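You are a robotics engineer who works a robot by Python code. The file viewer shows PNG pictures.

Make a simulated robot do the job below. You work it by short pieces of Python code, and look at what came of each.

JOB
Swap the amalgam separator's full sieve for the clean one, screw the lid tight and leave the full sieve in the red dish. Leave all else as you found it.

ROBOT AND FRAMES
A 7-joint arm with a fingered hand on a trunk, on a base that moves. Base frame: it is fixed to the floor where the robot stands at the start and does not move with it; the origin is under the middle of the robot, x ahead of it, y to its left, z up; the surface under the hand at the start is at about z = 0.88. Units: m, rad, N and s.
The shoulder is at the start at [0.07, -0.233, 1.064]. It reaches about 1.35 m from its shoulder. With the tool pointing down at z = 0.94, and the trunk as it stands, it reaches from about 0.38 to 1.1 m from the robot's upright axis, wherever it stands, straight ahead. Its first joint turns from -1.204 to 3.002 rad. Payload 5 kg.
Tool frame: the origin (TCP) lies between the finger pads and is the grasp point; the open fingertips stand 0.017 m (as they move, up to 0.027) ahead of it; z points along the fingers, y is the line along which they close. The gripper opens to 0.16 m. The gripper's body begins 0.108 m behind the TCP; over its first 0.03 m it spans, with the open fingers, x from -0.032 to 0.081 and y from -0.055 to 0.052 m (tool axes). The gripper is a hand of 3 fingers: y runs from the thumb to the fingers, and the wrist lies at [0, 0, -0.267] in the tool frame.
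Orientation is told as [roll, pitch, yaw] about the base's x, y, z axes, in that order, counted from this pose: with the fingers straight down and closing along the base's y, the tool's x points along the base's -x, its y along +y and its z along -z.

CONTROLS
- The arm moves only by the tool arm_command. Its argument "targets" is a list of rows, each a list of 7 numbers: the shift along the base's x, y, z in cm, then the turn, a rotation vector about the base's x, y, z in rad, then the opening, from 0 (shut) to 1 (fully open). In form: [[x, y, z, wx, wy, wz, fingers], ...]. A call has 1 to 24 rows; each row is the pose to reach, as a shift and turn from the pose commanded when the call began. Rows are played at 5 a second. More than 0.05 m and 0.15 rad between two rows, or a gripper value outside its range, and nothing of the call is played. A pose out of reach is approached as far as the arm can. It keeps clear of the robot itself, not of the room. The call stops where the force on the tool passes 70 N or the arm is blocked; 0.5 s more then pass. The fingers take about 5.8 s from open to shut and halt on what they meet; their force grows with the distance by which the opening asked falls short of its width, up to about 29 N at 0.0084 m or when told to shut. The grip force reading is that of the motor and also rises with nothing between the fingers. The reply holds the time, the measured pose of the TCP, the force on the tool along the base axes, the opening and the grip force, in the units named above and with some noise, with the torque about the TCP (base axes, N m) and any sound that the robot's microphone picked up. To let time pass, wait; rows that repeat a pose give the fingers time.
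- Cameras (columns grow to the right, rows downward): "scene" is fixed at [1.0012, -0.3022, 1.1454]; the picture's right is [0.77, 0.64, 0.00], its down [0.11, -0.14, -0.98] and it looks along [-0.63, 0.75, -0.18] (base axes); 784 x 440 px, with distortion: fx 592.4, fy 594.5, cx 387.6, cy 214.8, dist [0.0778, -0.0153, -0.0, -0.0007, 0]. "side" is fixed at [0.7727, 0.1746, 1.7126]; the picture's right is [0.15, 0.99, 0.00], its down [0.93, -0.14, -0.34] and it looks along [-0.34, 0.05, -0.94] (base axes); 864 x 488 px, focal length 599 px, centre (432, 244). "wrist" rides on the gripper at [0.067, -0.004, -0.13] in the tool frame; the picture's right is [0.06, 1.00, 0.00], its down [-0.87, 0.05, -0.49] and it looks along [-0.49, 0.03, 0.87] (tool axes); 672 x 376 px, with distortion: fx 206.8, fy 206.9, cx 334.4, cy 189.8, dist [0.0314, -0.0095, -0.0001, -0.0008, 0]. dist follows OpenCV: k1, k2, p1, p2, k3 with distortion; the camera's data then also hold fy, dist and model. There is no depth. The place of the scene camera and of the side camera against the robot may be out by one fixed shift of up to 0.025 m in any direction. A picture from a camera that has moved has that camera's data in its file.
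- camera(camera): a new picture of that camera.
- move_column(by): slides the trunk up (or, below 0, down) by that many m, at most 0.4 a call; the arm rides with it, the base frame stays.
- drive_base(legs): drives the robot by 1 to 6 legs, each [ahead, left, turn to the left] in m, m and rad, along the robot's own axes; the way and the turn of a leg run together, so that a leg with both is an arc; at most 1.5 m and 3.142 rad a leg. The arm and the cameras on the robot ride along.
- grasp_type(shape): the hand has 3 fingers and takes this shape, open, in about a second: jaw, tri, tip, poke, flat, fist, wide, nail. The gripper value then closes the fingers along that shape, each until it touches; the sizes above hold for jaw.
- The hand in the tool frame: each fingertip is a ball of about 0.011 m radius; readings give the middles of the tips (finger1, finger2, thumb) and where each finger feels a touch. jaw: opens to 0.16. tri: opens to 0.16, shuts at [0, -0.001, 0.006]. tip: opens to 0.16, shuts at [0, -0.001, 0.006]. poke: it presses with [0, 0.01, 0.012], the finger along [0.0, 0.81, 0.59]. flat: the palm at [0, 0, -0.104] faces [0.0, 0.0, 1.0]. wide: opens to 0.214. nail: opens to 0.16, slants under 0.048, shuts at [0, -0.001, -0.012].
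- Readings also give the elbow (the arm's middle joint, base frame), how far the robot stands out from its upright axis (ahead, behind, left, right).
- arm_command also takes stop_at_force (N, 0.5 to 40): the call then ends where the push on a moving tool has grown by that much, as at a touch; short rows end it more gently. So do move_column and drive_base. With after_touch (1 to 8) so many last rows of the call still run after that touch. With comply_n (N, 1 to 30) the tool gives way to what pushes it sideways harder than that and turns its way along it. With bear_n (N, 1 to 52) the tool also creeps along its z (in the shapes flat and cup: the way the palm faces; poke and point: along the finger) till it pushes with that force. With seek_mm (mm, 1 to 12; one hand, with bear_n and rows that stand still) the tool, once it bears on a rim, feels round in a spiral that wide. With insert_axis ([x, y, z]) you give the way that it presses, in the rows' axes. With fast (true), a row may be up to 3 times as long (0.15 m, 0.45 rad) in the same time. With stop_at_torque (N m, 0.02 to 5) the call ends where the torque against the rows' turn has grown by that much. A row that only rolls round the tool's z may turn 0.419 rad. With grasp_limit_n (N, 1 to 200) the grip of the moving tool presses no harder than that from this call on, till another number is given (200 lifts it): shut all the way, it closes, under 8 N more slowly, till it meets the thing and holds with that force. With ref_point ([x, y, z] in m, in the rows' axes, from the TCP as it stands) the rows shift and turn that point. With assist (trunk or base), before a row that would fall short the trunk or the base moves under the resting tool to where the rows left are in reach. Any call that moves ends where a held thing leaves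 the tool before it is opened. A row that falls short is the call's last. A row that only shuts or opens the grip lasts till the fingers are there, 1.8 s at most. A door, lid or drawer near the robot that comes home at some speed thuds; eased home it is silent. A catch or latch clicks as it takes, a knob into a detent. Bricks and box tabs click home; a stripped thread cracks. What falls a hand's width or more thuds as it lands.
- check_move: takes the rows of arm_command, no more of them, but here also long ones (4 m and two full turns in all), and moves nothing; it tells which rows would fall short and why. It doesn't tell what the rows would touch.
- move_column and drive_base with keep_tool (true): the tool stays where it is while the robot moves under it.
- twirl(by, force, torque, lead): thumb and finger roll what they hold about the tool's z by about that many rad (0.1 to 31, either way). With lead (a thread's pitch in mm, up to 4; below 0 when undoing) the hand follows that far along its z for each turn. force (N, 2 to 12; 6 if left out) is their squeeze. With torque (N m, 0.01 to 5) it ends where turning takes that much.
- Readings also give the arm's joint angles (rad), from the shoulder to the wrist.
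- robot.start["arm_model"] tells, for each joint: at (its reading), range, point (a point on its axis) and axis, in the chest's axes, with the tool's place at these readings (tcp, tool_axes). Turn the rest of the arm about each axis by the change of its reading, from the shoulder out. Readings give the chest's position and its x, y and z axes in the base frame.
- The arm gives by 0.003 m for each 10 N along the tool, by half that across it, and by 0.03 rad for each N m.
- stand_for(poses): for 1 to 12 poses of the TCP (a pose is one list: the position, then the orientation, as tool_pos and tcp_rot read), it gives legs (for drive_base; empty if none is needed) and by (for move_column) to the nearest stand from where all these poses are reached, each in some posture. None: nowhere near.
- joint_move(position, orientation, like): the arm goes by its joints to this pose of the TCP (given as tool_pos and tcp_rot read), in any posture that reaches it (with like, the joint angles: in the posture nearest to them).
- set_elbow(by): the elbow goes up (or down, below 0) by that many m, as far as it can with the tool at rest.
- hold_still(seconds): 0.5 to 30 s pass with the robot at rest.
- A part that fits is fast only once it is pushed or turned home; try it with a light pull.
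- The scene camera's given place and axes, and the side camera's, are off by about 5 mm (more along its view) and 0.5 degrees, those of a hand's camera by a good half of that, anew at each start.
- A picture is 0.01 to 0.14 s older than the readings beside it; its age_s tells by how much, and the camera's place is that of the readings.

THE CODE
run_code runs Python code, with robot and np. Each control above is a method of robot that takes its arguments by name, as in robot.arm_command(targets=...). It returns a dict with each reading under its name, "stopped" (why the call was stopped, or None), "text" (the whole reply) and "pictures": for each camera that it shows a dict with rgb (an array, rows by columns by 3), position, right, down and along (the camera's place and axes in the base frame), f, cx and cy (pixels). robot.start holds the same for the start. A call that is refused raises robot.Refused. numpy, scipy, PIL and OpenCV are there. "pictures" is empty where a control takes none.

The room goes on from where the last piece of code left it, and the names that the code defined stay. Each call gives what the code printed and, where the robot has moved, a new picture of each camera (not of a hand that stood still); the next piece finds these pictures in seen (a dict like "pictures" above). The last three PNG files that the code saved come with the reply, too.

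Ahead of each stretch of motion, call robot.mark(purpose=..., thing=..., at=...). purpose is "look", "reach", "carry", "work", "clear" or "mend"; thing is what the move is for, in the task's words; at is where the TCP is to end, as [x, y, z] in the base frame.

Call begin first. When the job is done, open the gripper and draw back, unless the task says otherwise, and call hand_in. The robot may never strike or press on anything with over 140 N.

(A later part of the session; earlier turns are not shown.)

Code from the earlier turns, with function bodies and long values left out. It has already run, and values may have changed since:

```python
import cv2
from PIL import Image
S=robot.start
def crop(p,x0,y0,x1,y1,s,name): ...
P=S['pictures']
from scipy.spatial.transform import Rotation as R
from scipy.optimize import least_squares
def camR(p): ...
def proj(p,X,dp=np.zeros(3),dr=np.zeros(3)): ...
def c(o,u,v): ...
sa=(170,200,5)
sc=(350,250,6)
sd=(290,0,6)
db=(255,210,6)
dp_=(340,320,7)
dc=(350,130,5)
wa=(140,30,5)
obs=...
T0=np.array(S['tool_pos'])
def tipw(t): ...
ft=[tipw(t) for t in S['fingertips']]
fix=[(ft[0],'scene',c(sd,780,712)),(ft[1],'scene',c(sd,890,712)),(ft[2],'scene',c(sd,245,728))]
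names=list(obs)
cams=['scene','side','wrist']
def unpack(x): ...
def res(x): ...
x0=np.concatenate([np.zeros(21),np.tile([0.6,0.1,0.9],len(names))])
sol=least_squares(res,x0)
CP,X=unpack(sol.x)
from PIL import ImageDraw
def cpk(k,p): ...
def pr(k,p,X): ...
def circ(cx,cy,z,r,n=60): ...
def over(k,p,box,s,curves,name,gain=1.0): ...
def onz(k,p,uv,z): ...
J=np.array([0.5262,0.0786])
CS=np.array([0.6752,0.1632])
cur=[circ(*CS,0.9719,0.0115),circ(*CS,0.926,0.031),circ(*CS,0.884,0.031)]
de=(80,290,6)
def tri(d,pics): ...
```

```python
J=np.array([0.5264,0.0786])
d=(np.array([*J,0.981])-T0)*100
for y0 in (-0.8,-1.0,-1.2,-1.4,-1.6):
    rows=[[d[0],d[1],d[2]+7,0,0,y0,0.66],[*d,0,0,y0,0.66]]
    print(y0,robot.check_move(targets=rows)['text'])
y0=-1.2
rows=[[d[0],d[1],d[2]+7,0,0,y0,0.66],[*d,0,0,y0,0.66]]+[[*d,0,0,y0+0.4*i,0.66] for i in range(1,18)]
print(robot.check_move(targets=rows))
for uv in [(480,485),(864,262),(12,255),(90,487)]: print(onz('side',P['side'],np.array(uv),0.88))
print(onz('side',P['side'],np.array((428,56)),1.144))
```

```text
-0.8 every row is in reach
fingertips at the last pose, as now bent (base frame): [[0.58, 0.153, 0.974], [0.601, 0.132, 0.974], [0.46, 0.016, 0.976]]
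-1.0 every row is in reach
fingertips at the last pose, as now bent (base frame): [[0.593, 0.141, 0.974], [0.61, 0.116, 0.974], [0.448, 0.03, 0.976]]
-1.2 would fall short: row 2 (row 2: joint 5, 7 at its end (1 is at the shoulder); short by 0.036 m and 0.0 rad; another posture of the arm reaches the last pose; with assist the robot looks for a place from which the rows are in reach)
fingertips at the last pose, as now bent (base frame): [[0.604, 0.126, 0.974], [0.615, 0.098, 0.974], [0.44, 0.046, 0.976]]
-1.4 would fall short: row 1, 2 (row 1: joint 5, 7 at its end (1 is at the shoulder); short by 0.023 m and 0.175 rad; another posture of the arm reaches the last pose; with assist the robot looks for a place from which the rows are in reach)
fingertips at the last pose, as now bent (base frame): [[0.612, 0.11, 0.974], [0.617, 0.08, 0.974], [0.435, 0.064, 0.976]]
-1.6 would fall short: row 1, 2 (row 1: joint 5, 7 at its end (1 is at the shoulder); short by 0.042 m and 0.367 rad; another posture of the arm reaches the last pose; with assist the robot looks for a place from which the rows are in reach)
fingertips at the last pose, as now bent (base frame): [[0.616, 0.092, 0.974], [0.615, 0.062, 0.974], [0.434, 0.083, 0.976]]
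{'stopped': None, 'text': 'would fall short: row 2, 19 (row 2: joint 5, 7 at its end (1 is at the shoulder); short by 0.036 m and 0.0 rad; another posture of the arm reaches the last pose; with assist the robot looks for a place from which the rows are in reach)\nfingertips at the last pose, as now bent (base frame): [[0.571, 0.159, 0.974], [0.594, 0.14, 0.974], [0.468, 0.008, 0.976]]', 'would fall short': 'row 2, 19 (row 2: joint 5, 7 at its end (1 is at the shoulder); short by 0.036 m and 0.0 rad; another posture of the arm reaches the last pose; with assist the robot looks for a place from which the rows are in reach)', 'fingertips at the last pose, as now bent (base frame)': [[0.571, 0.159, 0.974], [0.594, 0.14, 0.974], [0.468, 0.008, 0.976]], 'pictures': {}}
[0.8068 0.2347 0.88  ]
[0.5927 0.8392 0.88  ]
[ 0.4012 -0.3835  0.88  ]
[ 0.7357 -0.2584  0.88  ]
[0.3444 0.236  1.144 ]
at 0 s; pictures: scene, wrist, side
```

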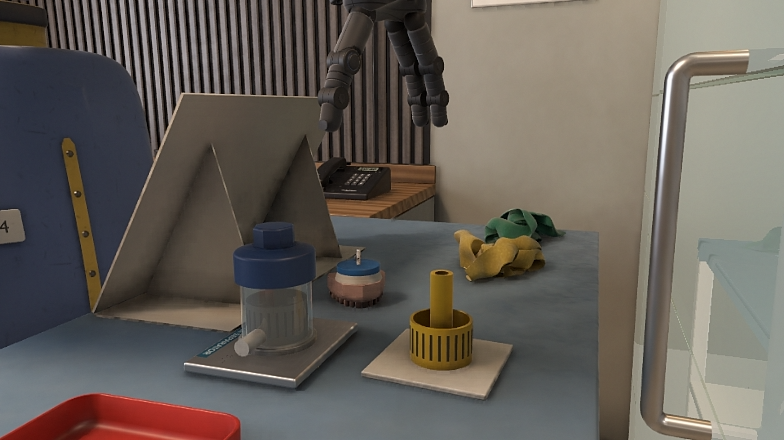

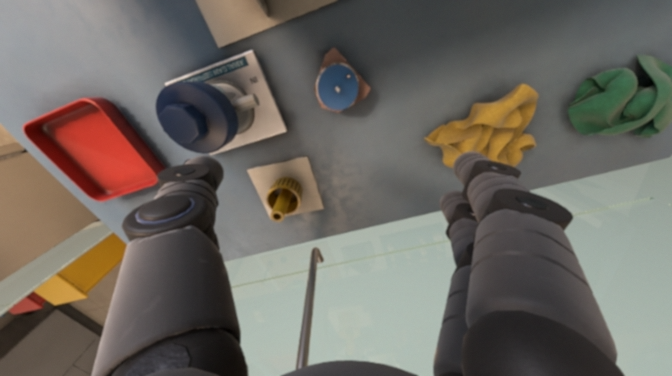

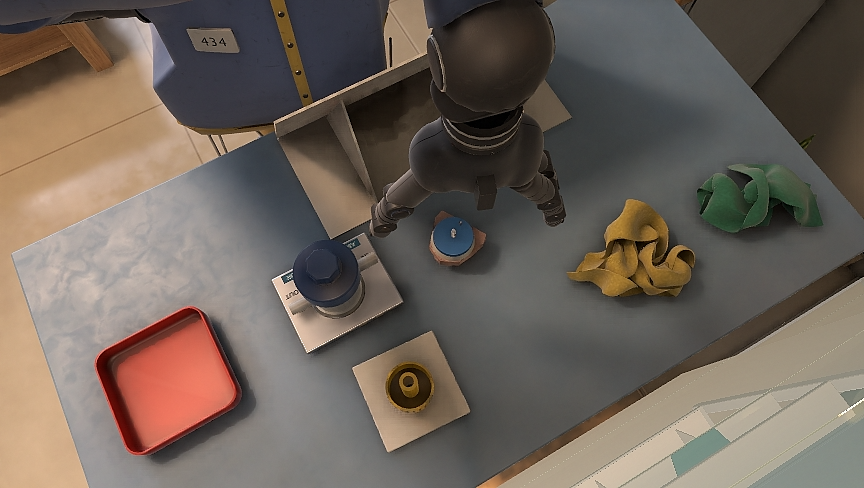

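```python
CMD=dict(p=T0.copy(),yaw=0.0,g=1.0)
LOG=[]
def brief(r):
    for k in ['stopped','t','tool_pos','tcp_rot','contact_force','ft_torque','gripper_width','grip_force','fingertips','joint angles','elbow']:
        print(k,r.get(k))
def send(poses,**kw):
    rows=[[*((np.array(q[:3])-CMD['p'])*100),0,0,q[3]-CMD['yaw'],float(np.clip(q[4],0,1))] for q in poses]
    rows=[[float(v) for v in r] for r in rows]
    r=robot.arm_command(targets=rows,**kw); LOG.append(r)
    q=poses[-1]
    if r['stopped'] or 'bear_n' in kw or 'comply_n' in kw:
        CMD.update(p=np.array(r['tool_pos']),g=q[4])
        y=r['tcp_rot'][2]; lo,hi=sorted((CMD['yaw'],q[3])); mid=(lo+hi)/2
        CMD['yaw']=y+2*np.pi*np.round((mid-y)/(2*np.pi))
    else: CMD.update(p=np.array(q[:3],float),yaw=q[3],g=q[4])
    return r
def path(way,yaw=None,g=None,v=0.035,w=0.13,blend=0.04,fy=(0,1),fg=(0,1),nmin=2):
    pts=[CMD['p'].copy()]+[np.array(q,float) for q in way]
    dense=[pts[0]]
    for i in range(1,len(pts)-1):
        a,b,c_=pts[i-1],pts[i],pts[i+1]
        l1=np.linalg.norm(b-a); l2=np.linalg.norm(c_-b); bl=min(blend,l1/2,l2/2)
        s=b+(a-b)/l1*bl; e=b+(c_-b)/l2*bl
        for t in np.linspace(0,1,12): dense.append((1-t)**2*s+2*t*(1-t)*b+t*t*e)
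    dense.append(pts[-1]); dense=np.array(dense)
    L=np.concatenate([[0],np.cumsum(np.linalg.norm(np.diff(dense,axis=0),axis=1))])
    yaw=CMD['yaw'] if yaw is None else yaw; g=CMD['g'] if g is None else g
    for n in range(nmin,60):
        t=np.arange(1,n+1)/n; s=0.5*t+0.5*(3*t*t-2*t**3)
        Q=np.stack([np.interp(s*L[-1],L,dense[:,k]) for k in range(3)],1)
        Y=CMD['yaw']+(yaw-CMD['yaw'])*np.clip((t-fy[0])/(fy[1]-fy[0]),0,1)
        G=CMD['g']+(g-CMD['g'])*np.clip((t-fg[0])/(fg[1]-fg[0]),0,1)
        if np.linalg.norm(np.diff(np.vstack([CMD['p'],Q]),axis=0),axis=1).max()<=v and np.abs(np.diff(np.r_[CMD['yaw'],Y])).max()<=w: break
    return np.column_stack([Q,Y,G])
robot.mark(purpose='reach',thing='lid',at=[*map(float,J),0.981])
r=send(path([[*J,1.10],[*J,1.05]],yaw=-0.9,g=0.66,fg=(0,0.7)))
print(r['text'])
```

```text
t: 2.8
tool_pos: [0.5279, 0.0797, 1.0501]
tcp_rot: [-0.001, 0.006, -0.899]
contact_force: [0.2, 0.3, 0.1]
ft_torque: [-0.03, -0.02, 0.01]
gripper_width: 0.1054
grip_force: 0.1
shape: jaw
fingertips: [[0.0155, 0.0633, 0.0064], [-0.0149, 0.0627, 0.0056], [-0.0007, -0.0644, 0.0046]]
joint angles: [2.423, 0.278, -1.761, 2.046, -1.206, 0.747, 2.731]
elbow: [0.4356, -0.352, 1.4717]
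joints allow a turn about the tool's z of: [0.175, -5.934]
trunk travel left (down, up): [-0.454, 0.486]
robot x, y, heading: [0.0023, -0.0002, 0.001]
stands out: [0.616, 0.28, 0.28, 0.434]
chest position: [0.0041, -0.0026, 1.0639]
chest axes: [[1.0, 0.0, -0.0036], [0.0, 1.0, 0.002], [0.0036, -0.002, 1.0]]
at 3 s; pictures: scene, wrist, side
```

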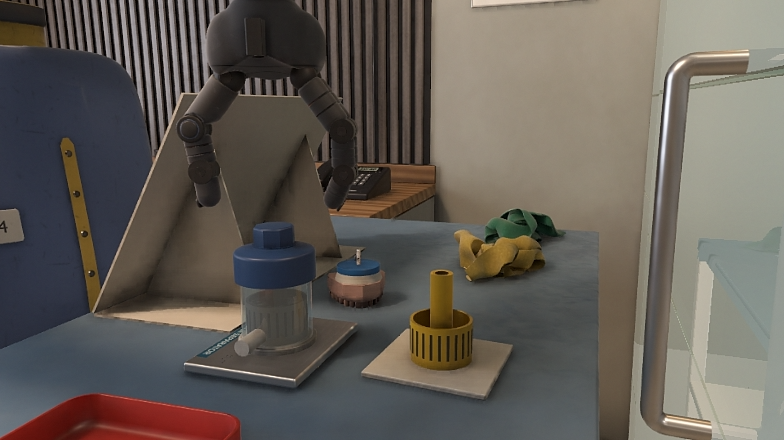

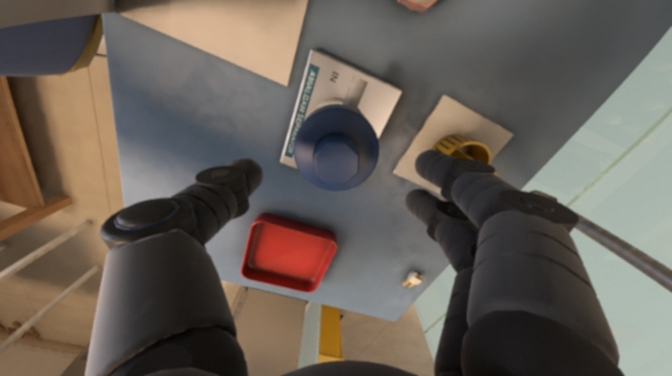

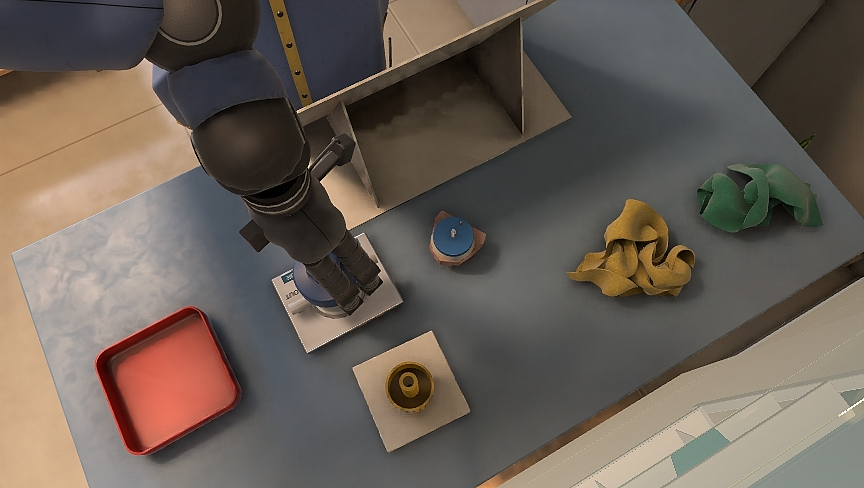

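```python
P1=dict(seen); r1=r
cur=[circ(*J,1.0127,0.021),circ(*J,0.987,0.041),circ(*J,0.960,0.041),X]
over('wrist',P1['wrist'],(260,30,430,210),6,cur,'a.png',1.4)
print('small thing',onz('wrist',P1['wrist'],np.array((412,280)),0.885))
def toolR(r): return R.from_euler('xyz',r['tcp_rot']).as_matrix()@np.diag([-1,1,-1])
def tips(r): return np.array(r['tool_pos'])+np.array(r['fingertips'])@toolR(r).T
tp=tips(r); print(tp)
over('scene',P1['scene'],(170,150,370,300),6,[tp],'b.png',1.6)
print({a:b for a,b in P1['wrist'].items() if a!='rgb'})
```

```text
small thing [ 0.8592 -0.0452  0.885 ]
[[0.5678 0.1313 1.0437]
 [0.5862 0.1071 1.0443]
 [0.4779 0.0391 1.0456]]
{'position': array([0.4837, 0.1295, 1.1799]), 'right': array([ 0.7428,  0.6694, -0.0021]), 'down': array([ 0.5852, -0.6477,  0.4879]), 'along': array([ 0.3253, -0.3637, -0.8729]), 'f': 206.8, 'cx': 334.4, 'cy': 189.8, 'fy': 206.9, 'dist': array([ 0.0314, -0.0095, -0.0001, -0.0008,  0.    ]), 'model': 'radial', 'age_s': 0.018}
at 3 s; pictures: a.png, b.png
```

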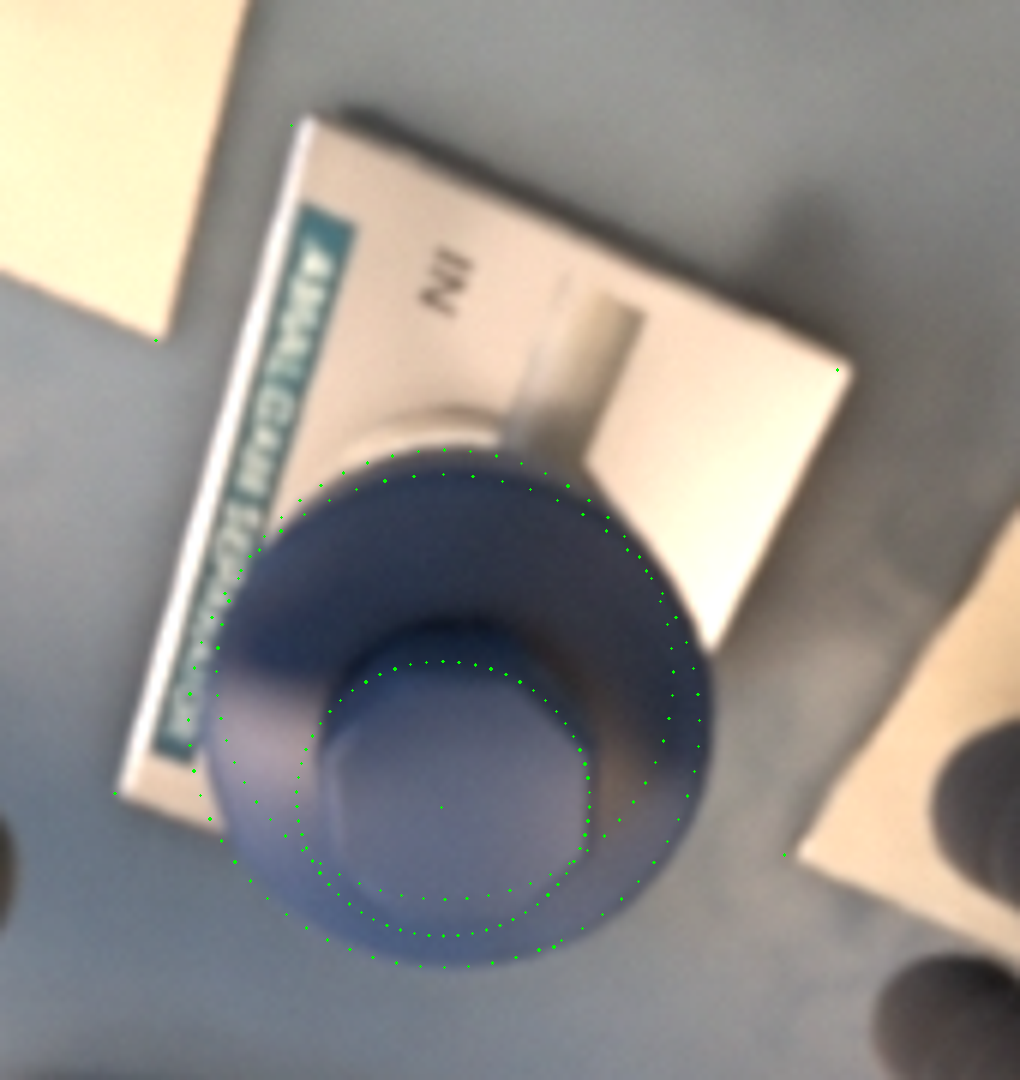

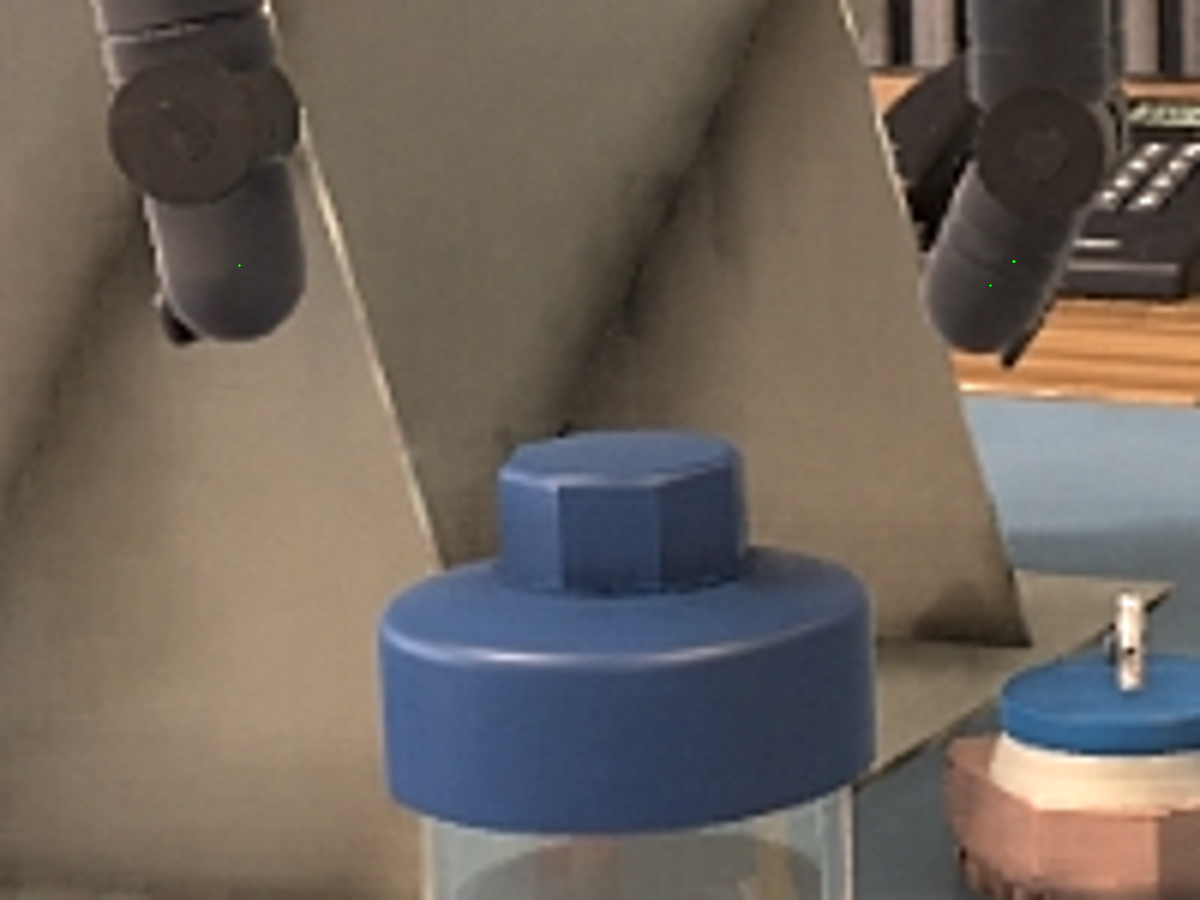

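```python
robot.mark(purpose='reach',thing='lid',at=[*map(float,J),0.981])
q=path([[*J,0.981]],g=0.58,v=0.02,fg=(0.4,1))
q=np.vstack([q,[*J,0.981,-0.9,0.42],[*J,0.981,-0.9,0.42]])
r=send(q)
print(r['text'])
```

```text
t: 5.4
tool_pos: [0.5241, 0.0804, 0.9812]
tcp_rot: [-0.002, 0.004, -0.897]
contact_force: [-1.5, -1.8, -0.5]
mean force: [-1.29, -0.51, -0.12]
ft_torque: [0.05, -0.07, 0.01]
gripper_width: 0.0724
grip_force: 19.6
shape: jaw
fingertips: [[0.0153, 0.0463, 0.0068], [-0.0148, 0.0472, 0.0062], [0.0001, -0.0497, 0.0046]]
touch: [[0.0109, 0.0392, 0.0055], [-0.0126, 0.0398, 0.0065], [-0.0004, -0.0399, 0.0049]]
joint angles: [2.34, 0.267, -1.782, 2.115, -1.161, 0.628, 2.8]
elbow: [0.4735, -0.3467, 1.4443]
joints allow a turn about the tool's z of: [0.175, -5.934]
trunk travel left (down, up): [-0.454, 0.486]
robot x, y, heading: [0.0023, -0.0002, 0.001]
stands out: [0.609, 0.28, 0.28, 0.433]
chest position: [0.0042, -0.0027, 1.0636]
chest axes: [[1.0, 0.0, -0.0037], [0.0, 1.0, 0.0021], [0.0037, -0.0021, 1.0]]
at 5 s; pictures: scene, wrist, side
```

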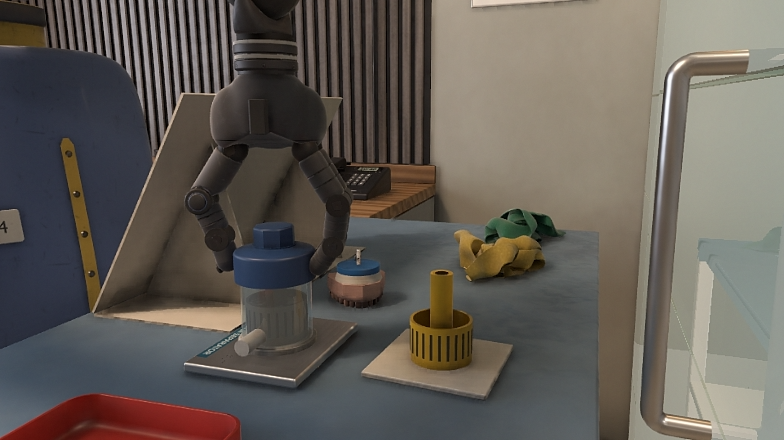

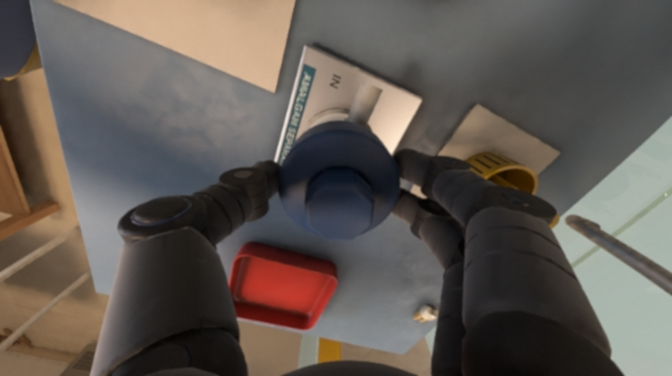

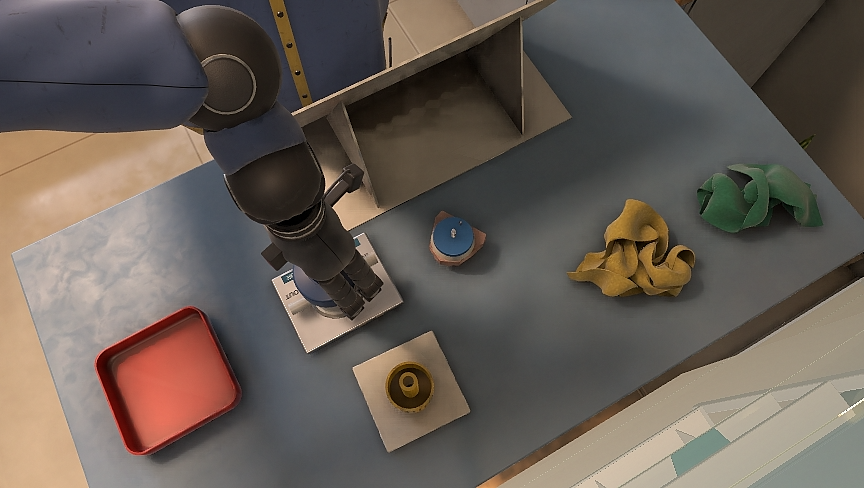

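```python
P2=dict(seen); r2=r
robot.mark(purpose='work',thing='lid',at=[*map(float,J),0.982])
ys=[-0.9,-0.82,-0.7,-0.55,-0.35,-0.1,0.15,0.4,0.67]
q=np.array([[*J,0.981+0.0006*(y+0.9),y,0.34] for y in ys])
r=send(q,stop_at_torque=2.5)
print(r['text'])
```

```text
t: 7.6
tool_pos: [0.5257, 0.0763, 0.983]
tcp_rot: [-0.002, 0.009, 0.67]
contact_force: [-6.2, -12.3, 1.6]
ft_torque: [-0.09, 0.02, -0.05]
gripper_width: 0.0718
grip_force: 29.0
shape: jaw
fingertips: [[0.0151, 0.0446, 0.0058], [-0.0155, 0.0461, 0.0061], [0.0001, -0.0497, 0.0046]]
touch: [[0.0107, 0.0395, 0.007], [-0.0122, 0.0387, 0.0058], [0.0009, -0.0407, 0.0047]]
joint angles: [2.44, 0.241, -1.901, 2.119, -1.023, 0.667, 1.25]
elbow: [0.4403, -0.3307, 1.4779]
joints allow a turn about the tool's z of: [1.745, -4.363]
trunk travel left (down, up): [-0.454, 0.486]
robot x, y, heading: [0.0023, -0.0003, 0.001]
stands out: [0.594, 0.28, 0.28, 0.426]
chest position: [0.0031, -0.0036, 1.0638]
chest axes: [[1.0, -0.0002, -0.0029], [0.0002, 1.0, 0.003], [0.0029, -0.003, 1.0]]
at 8 s; pictures: scene, wrist, side
```

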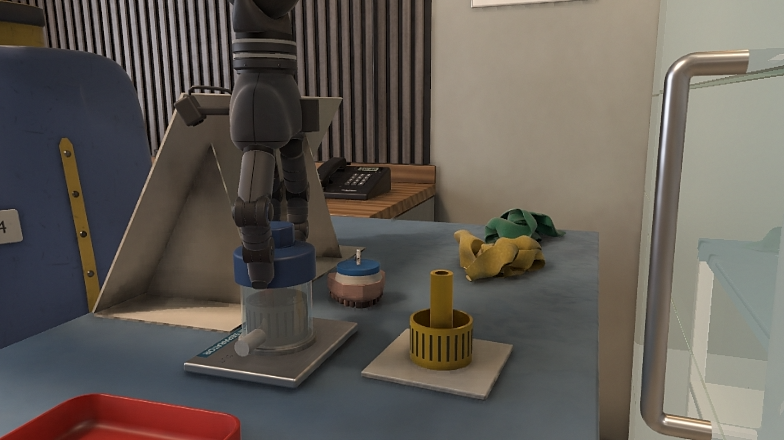

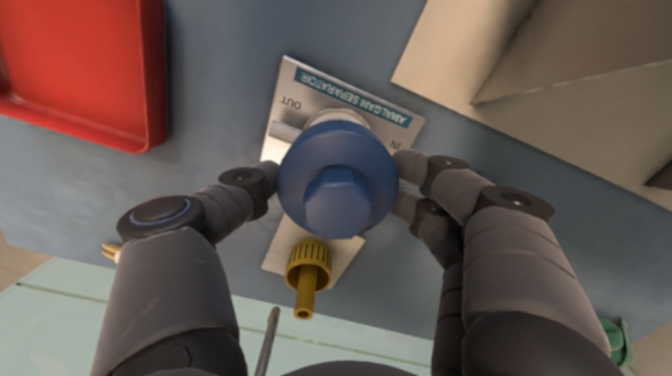

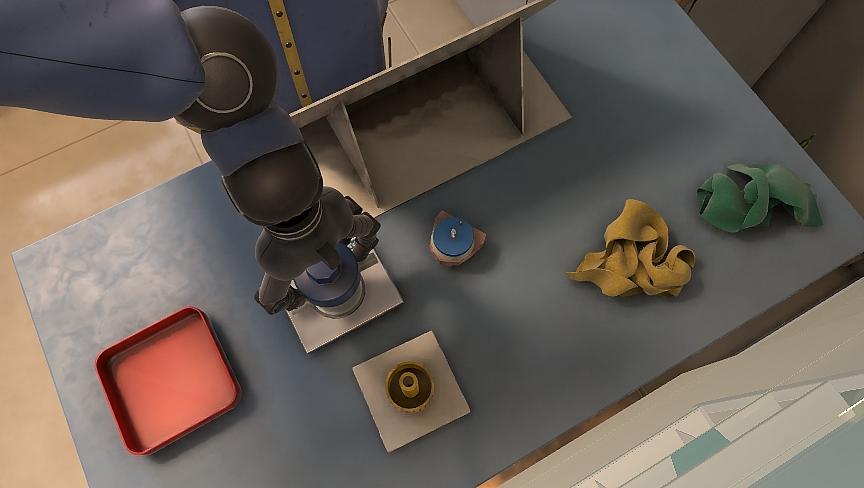

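```python
P3=dict(seen); r3=r
cr=robot.camera(camera='scene'); print(cr['text'])
def pair(ps,box,s,name,gain=1.3):
    ims=[np.asarray(Image.fromarray(np.clip(np.asarray(p['rgb'])*gain,0,255).astype(np.uint8)).crop(box).resize(((box[2]-box[0])*s,(box[3]-box[1])*s),Image.BICUBIC)) for p in ps]
    Image.fromarray(np.hstack(ims)).save(name)
pair([P2['scene'],P3['scene']],(175,200,365,395),4,'a.png')
pair([P2['wrist'],P3['wrist']],(260,100,420,260),5,'b.png',1.6)
def shift(pa,pb,box):
    x0,y0,x1,y1=box
    g=lambda p: cv2.cvtColor(np.asarray(p['rgb']).astype(np.uint8),cv2.COLOR_RGB2GRAY).astype(np.float32)
    a=g(pa)[y0:y1,x0:x1]; b=g(pb)
    W=np.array([[1,0,x0],[0,1,y0]],np.float32)
    cc,W=cv2.findTransformECC(a,b,W,cv2.MOTION_TRANSLATION,(3,100,1e-5),None,3)
    return W[:,2]-[x0,y0],cc
def platecheck(Pn):
    for box in [(178,355,205,380),(280,368,310,395),(345,315,365,338)]: print(shift(P['scene'],Pn['scene'],box))
platecheck(P3)
```

```text
taken
(array([ 0.0388, -0.058 ]), 0.9483677328676577)
(array([ 0.434 , -0.0313]), 0.9400054287323573)
(array([-0.1833,  0.3986]), 0.8950581253034819)
at 8 s; pictures: a.png, b.png
```

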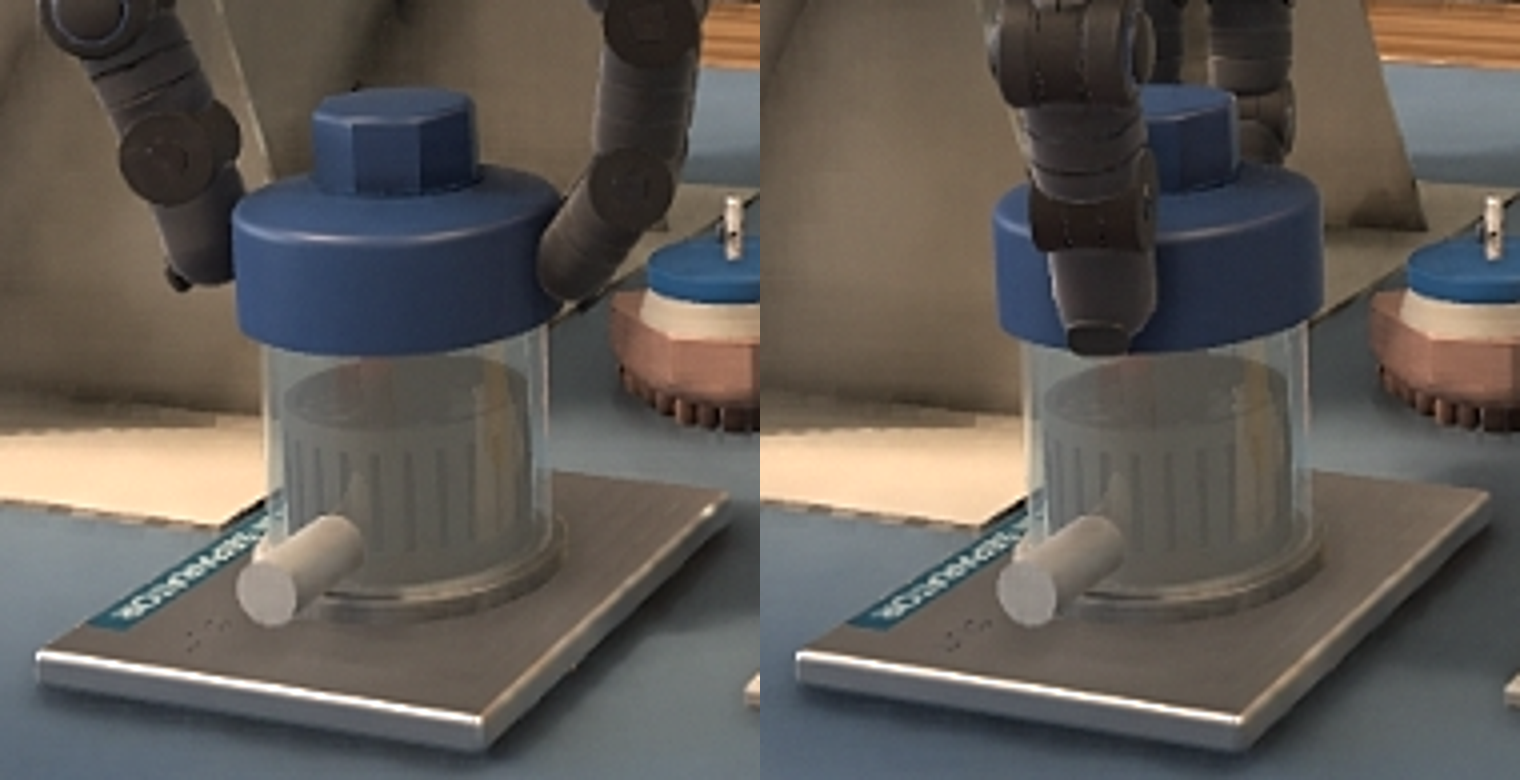

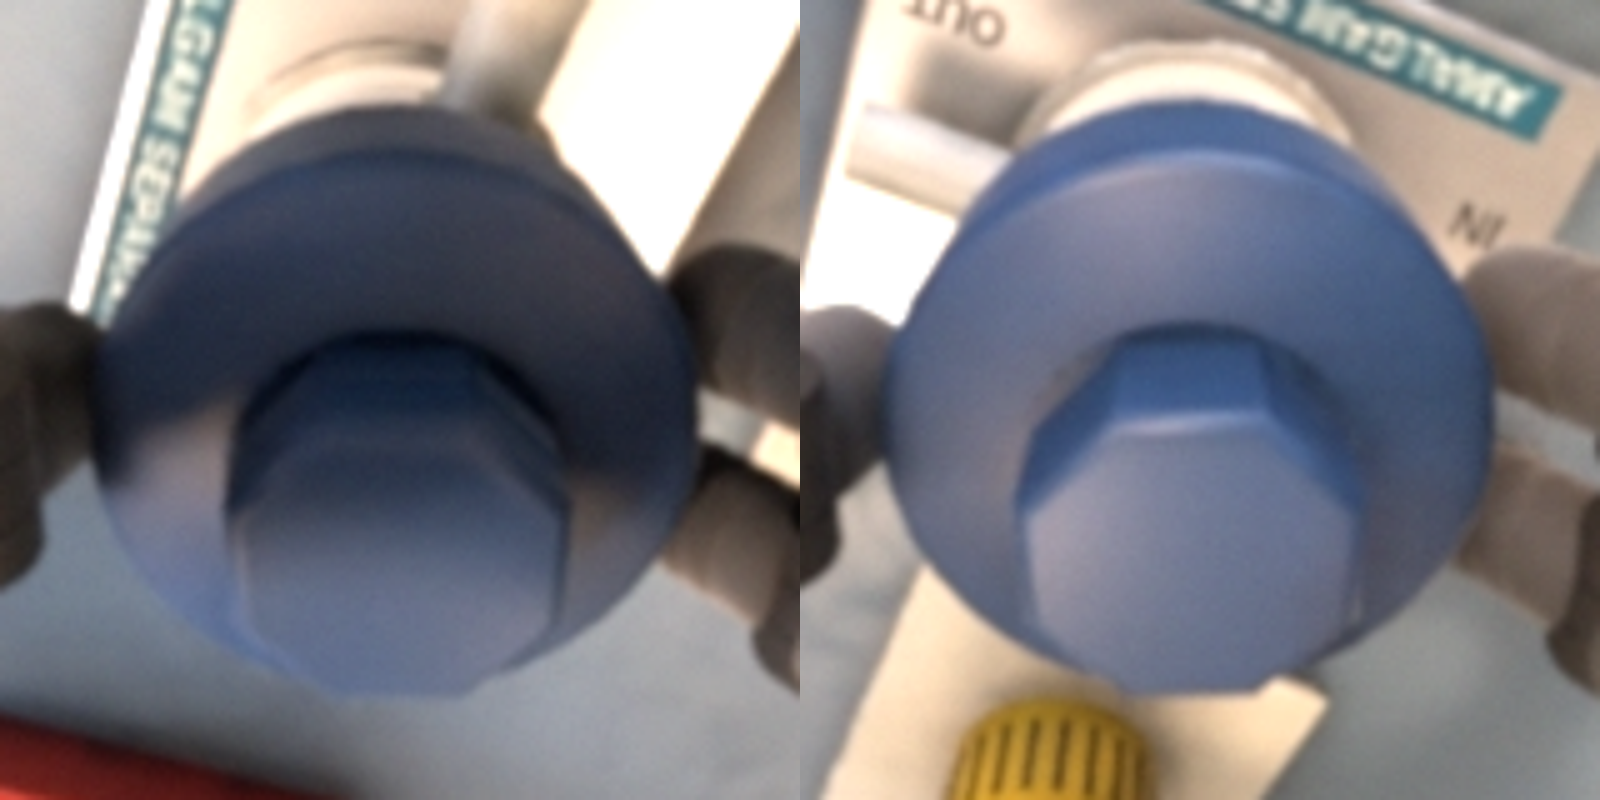

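```python
def turn(yaw,pend,w=0.3,**kw):
    n=int(np.ceil(abs(yaw-CMD['yaw'])/w)); t=np.arange(1,n+1)/n
    Q=CMD['p']+np.outer(t,np.array(pend)-CMD['p'])
    return send(np.column_stack([Q,CMD['yaw']+t*(yaw-CMD['yaw']),np.full(n,CMD['g'])]),**kw)
def one(r): print(r['stopped'],'cmd',CMD['p'],round(CMD['yaw'],3),'pos',r['tool_pos'],r['tcp_rot'],'F',r['contact_force'],r.get('mean force'),'T',r['ft_torque'],'w',r['gripper_width'],r['grip_force'],[l for l in r['text'].split('\n') if 'sound' in l or 'heard' in l])
robot.mark(purpose='work',thing='lid',at=[0.5256,0.0764,0.984])
r=turn(2.24,[0.5256,0.0764,0.9833],stop_at_torque=2.0); one(r)
F=np.array(r['contact_force'])
pe=CMD['p']+np.array([*np.clip(F[:2]*0.00015,-0.002,0.002),0.0008+np.clip((F[2]+2)*0.00025,-0.001,0.001)])
r=turn(3.81,pe,stop_at_torque=2.0); one(r)
print(r['text'])
```

```text
None cmd [0.5256 0.0764 0.9833] 2.24 pos [0.5277, 0.0778, 0.9835] [-0.003, -0.001, 2.237] F [8.3, -4.1, -3.2] None T [-0.09, -0.11, -0.03] w 0.0718 29.0 []
None cmd [0.5268 0.0758 0.9838] 3.81 pos [0.5264, 0.0791, 0.9846] [0.0, 0.003, -2.473] F [1.4, 7.7, -2.3] None T [0.14, 0.06, -0.04] w 0.0718 28.8 []
t: 10.9
tool_pos: [0.5264, 0.0791, 0.9846]
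tcp_rot: [0.0, 0.003, -2.473]
contact_force: [1.4, 7.7, -2.3]
ft_torque: [0.14, 0.06, -0.04]
gripper_width: 0.0718
grip_force: 28.8
shape: jaw
fingertips: [[0.0151, 0.0446, 0.0058], [-0.0155, 0.0461, 0.0061], [-0.0001, -0.0494, 0.0054]]
touch: [[0.0108, 0.0383, 0.0063], [-0.0138, 0.0385, 0.0057], [0.0013, -0.041, 0.0053]]
joint angles: [2.611, 0.18, -2.098, 2.136, -0.747, 0.705, -1.826]
elbow: [0.3701, -0.2983, 1.5365]
joints allow a turn about the tool's z of: [4.887, -1.222]
trunk travel left (down, up): [-0.454, 0.486]
robot x, y, heading: [0.0022, -0.0002, 0.001]
stands out: [0.6, 0.28, 0.28, 0.398]
chest position: [0.0038, -0.0012, 1.0636]
chest axes: [[1.0, 0.0, -0.0035], [0.0, 1.0, 0.0008], [0.0035, -0.0008, 1.0]]
at 11 s; pictures: scene, wrist, side
```

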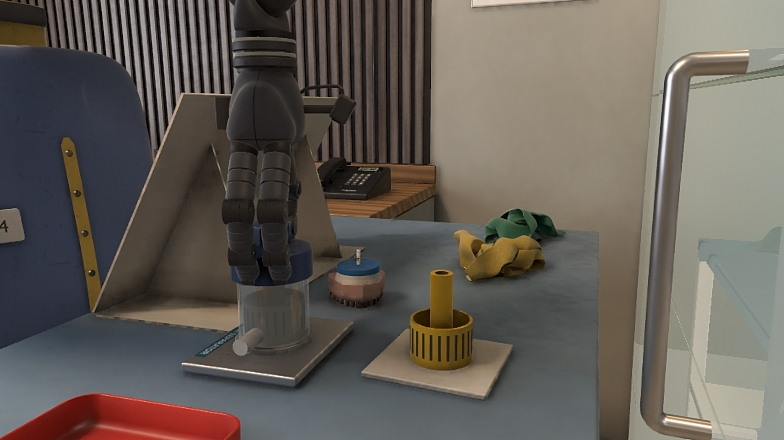

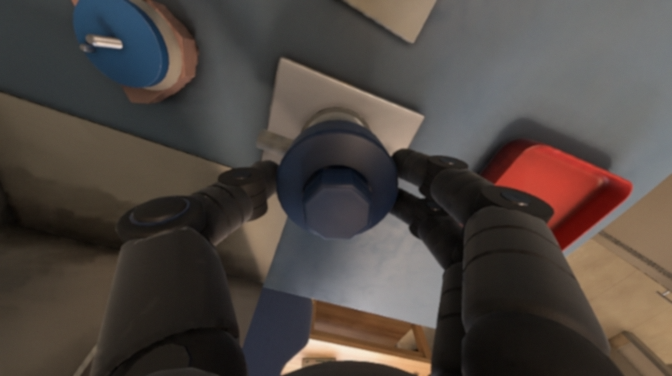

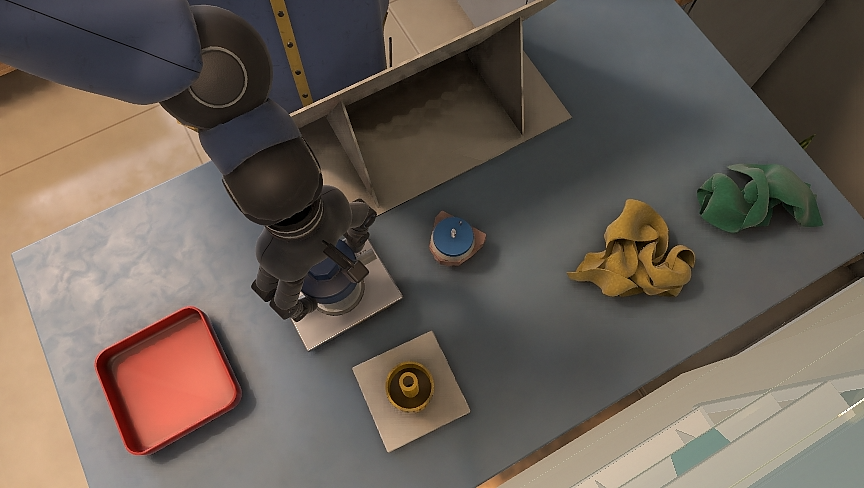

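```python
P4=dict(seen); r4=r
platecheck(P4)
pair([P2['scene'],P4['scene']],(175,200,365,395),4,'a.png')
pair([P['side'],P4['side']],(260,220,410,360),5,'b.png',1.1)
pair([P3['wrist'],P4['wrist']],(260,100,420,260),5,'c.png',1.6)
```

```text
(array([-2.1684, -0.1621]), 0.9955808810748623)
(array([-1.2916, -1.3934]), 0.9901596807429042)
(array([-0.8395, -4.2899]), 0.9345113585718983)
at 11 s; pictures: a.png, b.png, c.png
```

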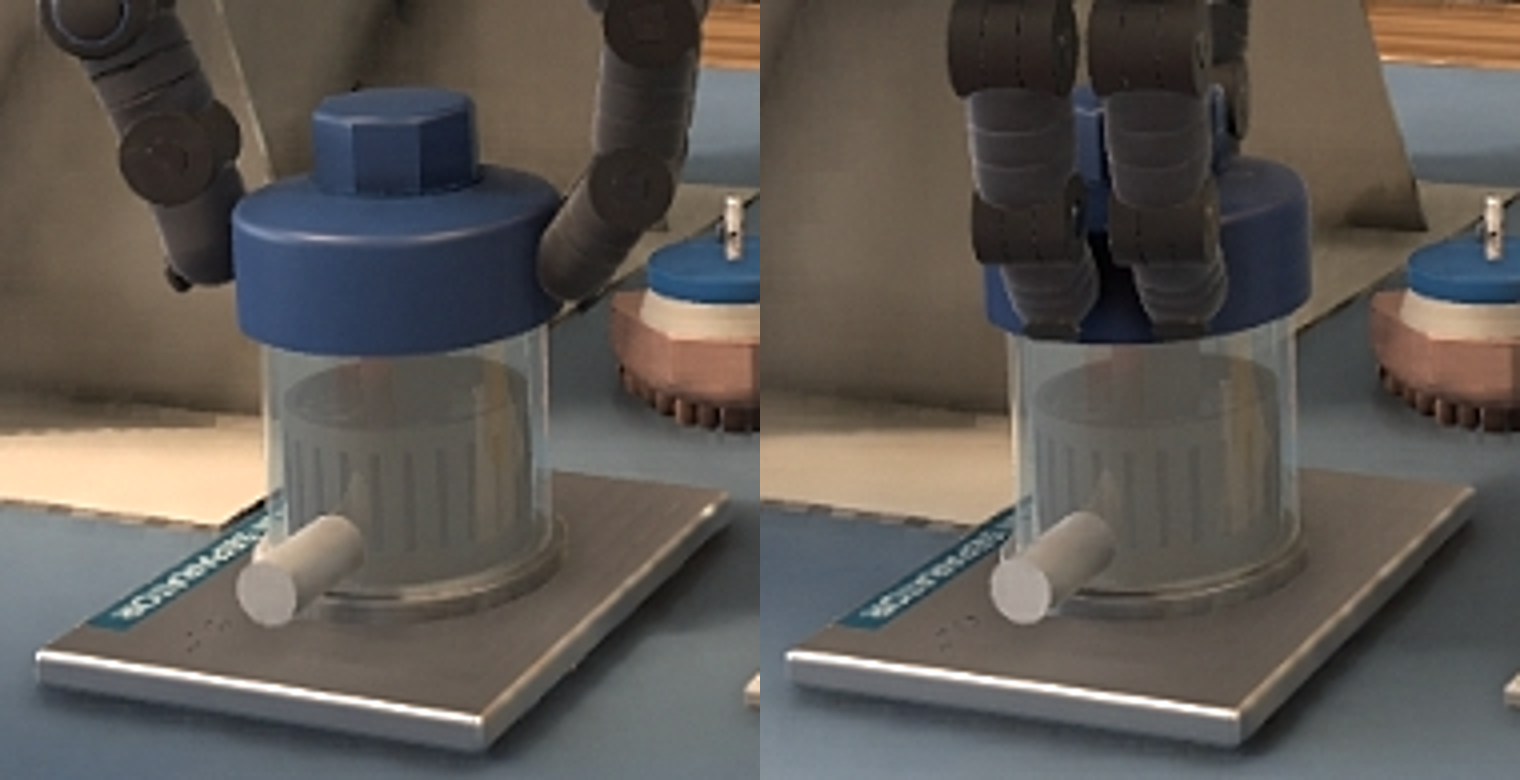

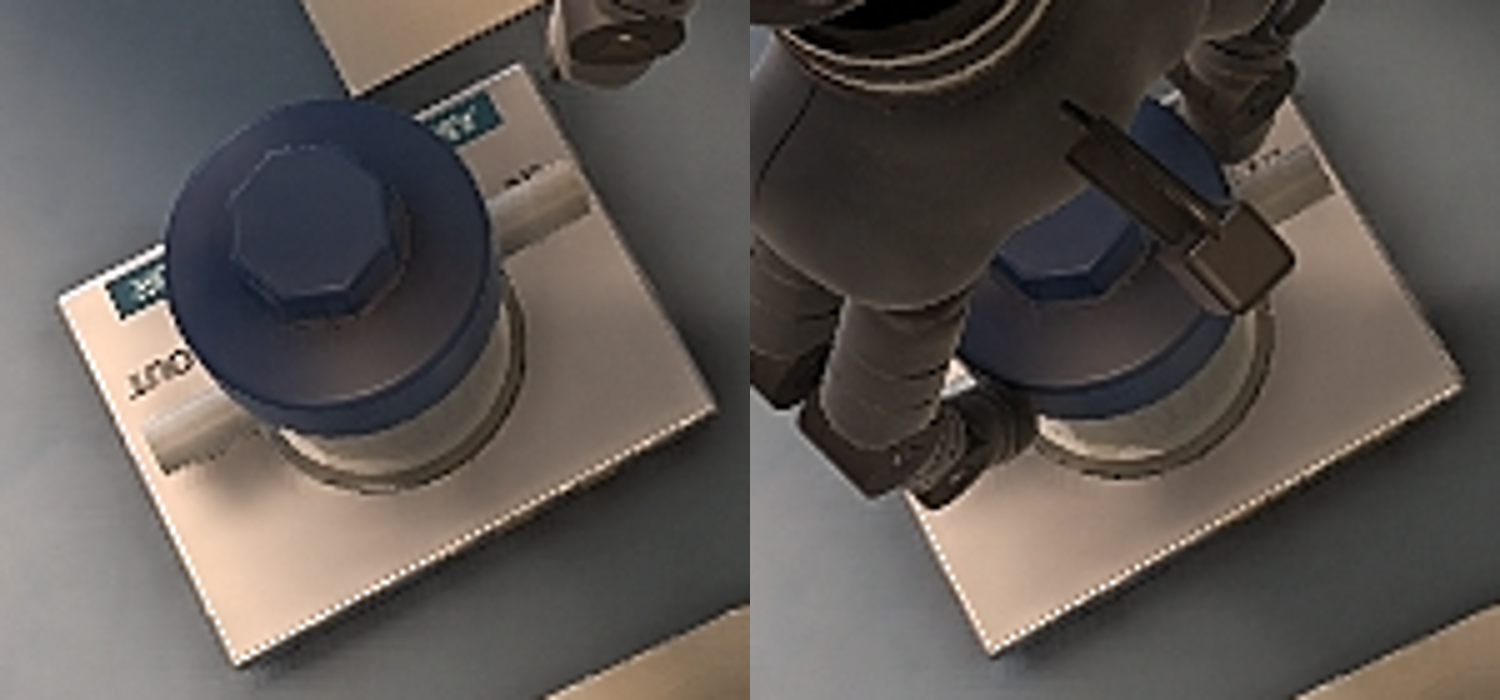

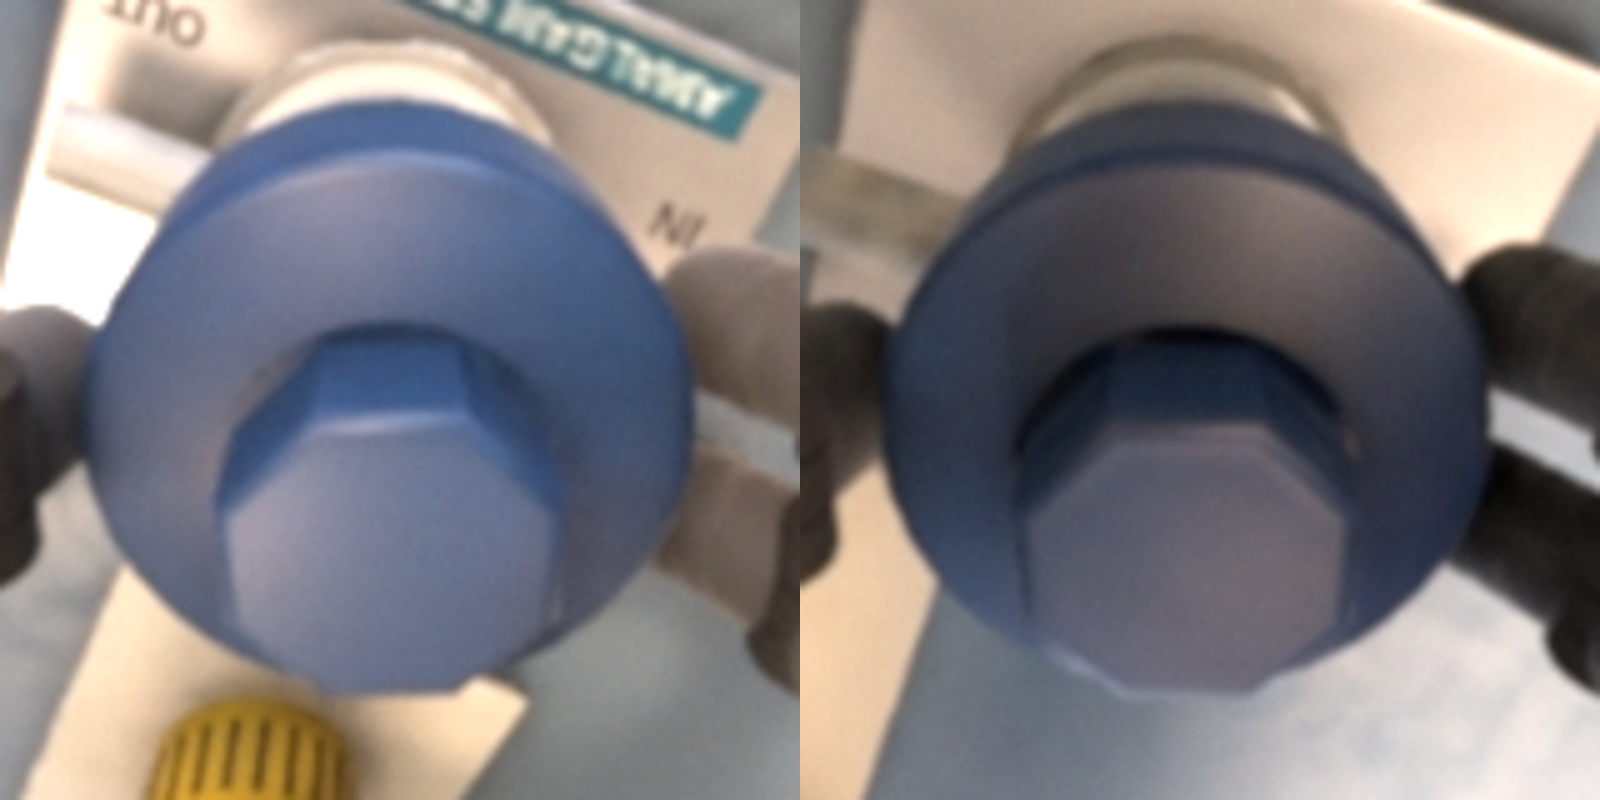

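```python
robot.mark(purpose='work',thing='lid',at=[0.5268,0.0776,0.992])
r=turn(4.95,[0.5268,0.0776,0.9846],stop_at_torque=1.0); one(r)
r5a=r
F=np.array(r['contact_force'])
pe=CMD['p']+np.array([*np.clip(F[:2]*0.00015,-0.002,0.002),0])
q=np.array([[pe[0],pe[1],pe[2]+dz,CMD['yaw'],CMD['g']] for dz in (0.0007,0.0014,0.0022,0.003,0.004,0.006)])
r=send(q,stop_at_force=4); one(r)
print(r['text'])
```

```text
None cmd [0.5268 0.0776 0.9846] 4.95 pos [0.5233, 0.0792, 0.9849] [-0.003, 0.001, -1.333] F [-9.5, 3.9, -3.4] None T [0.02, 0.1, -0.06] w 0.0719 28.7 []
stopped in row 3: the force on the tool changed by as much as was asked; the commanded pose now lies on the row's line, as far along as the tool got cmd [0.5228 0.0793 0.9848] 4.948 pos [0.5228, 0.0793, 0.9848] [0.0, -0.001, -1.335] F [-1.2, -1.5, -2.3] None T [0.01, 0.08, -0.02] w 0.0718 29.8 []
t: 13.2
tool_pos: [0.5228, 0.0793, 0.9848]
tcp_rot: [0.0, -0.001, -1.335]
contact_force: [-1.2, -1.5, -2.3]
ft_torque: [0.01, 0.08, -0.02]
gripper_width: 0.0718
grip_force: 29.8
shape: jaw
fingertips: [[0.0156, 0.0452, 0.0063], [-0.0146, 0.0459, 0.006], [-0.0007, -0.0499, 0.0048]]
touch: [[0.0107, 0.0382, 0.0063], [-0.0136, 0.0395, 0.0065], [0.0016, -0.0412, 0.0043]]
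joint angles: [2.642, 0.159, -2.133, 2.136, -0.693, 0.719, -2.948]
elbow: [0.356, -0.2905, 1.5444]
joints allow a turn about the tool's z of: [6.109, 0.0]
trunk travel left (down, up): [-0.454, 0.486]
robot x, y, heading: [0.0024, -0.0002, 0.001]
stands out: [0.614, 0.28, 0.28, 0.389]
chest position: [0.0038, -0.0026, 1.0628]
chest axes: [[1.0, -0.0001, -0.0031], [0.0001, 1.0, 0.0018], [0.0031, -0.0018, 1.0]]
stopped in row 3: the force on the tool changed by as much as was asked; the commanded pose now lies on the row's line, as far along as the tool got
at 13 s; pictures: scene, wrist, side
```

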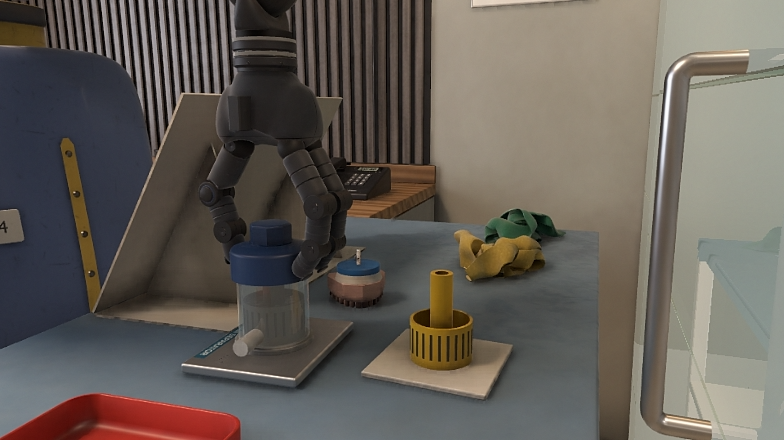

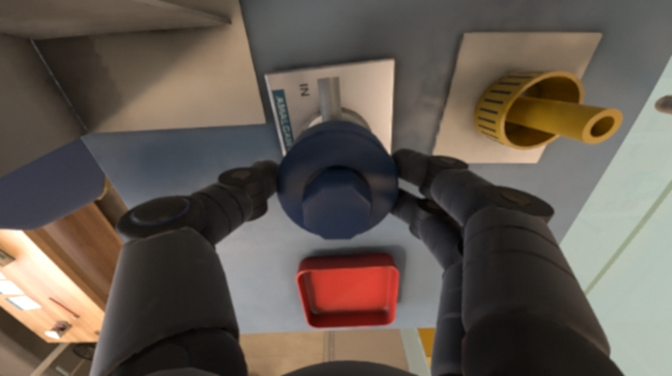

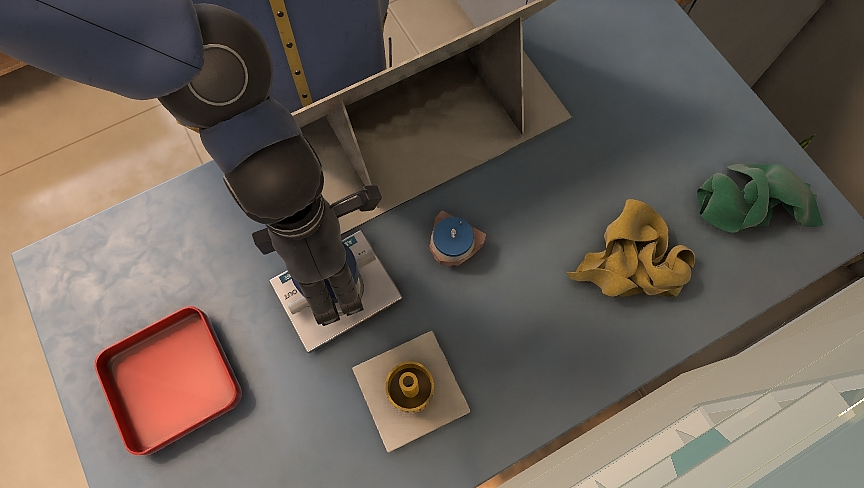

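```python
P5=dict(seen); r5=r
platecheck(P5)
print(r5a['pictures'].keys())
pair([P2['scene'],P4['scene'],P5['scene']],(220,210,330,365),5,'a.png',1.5)
```

```text
(array([-2.468 ,  0.8528]), 0.9948581814340638)
(array([-0.4916, -0.6936]), 0.9910408237032495)
(array([-2.27  , -2.6553]), 0.9357705010980604)
dict_keys([])
at 13 s; pictures: a.png
```

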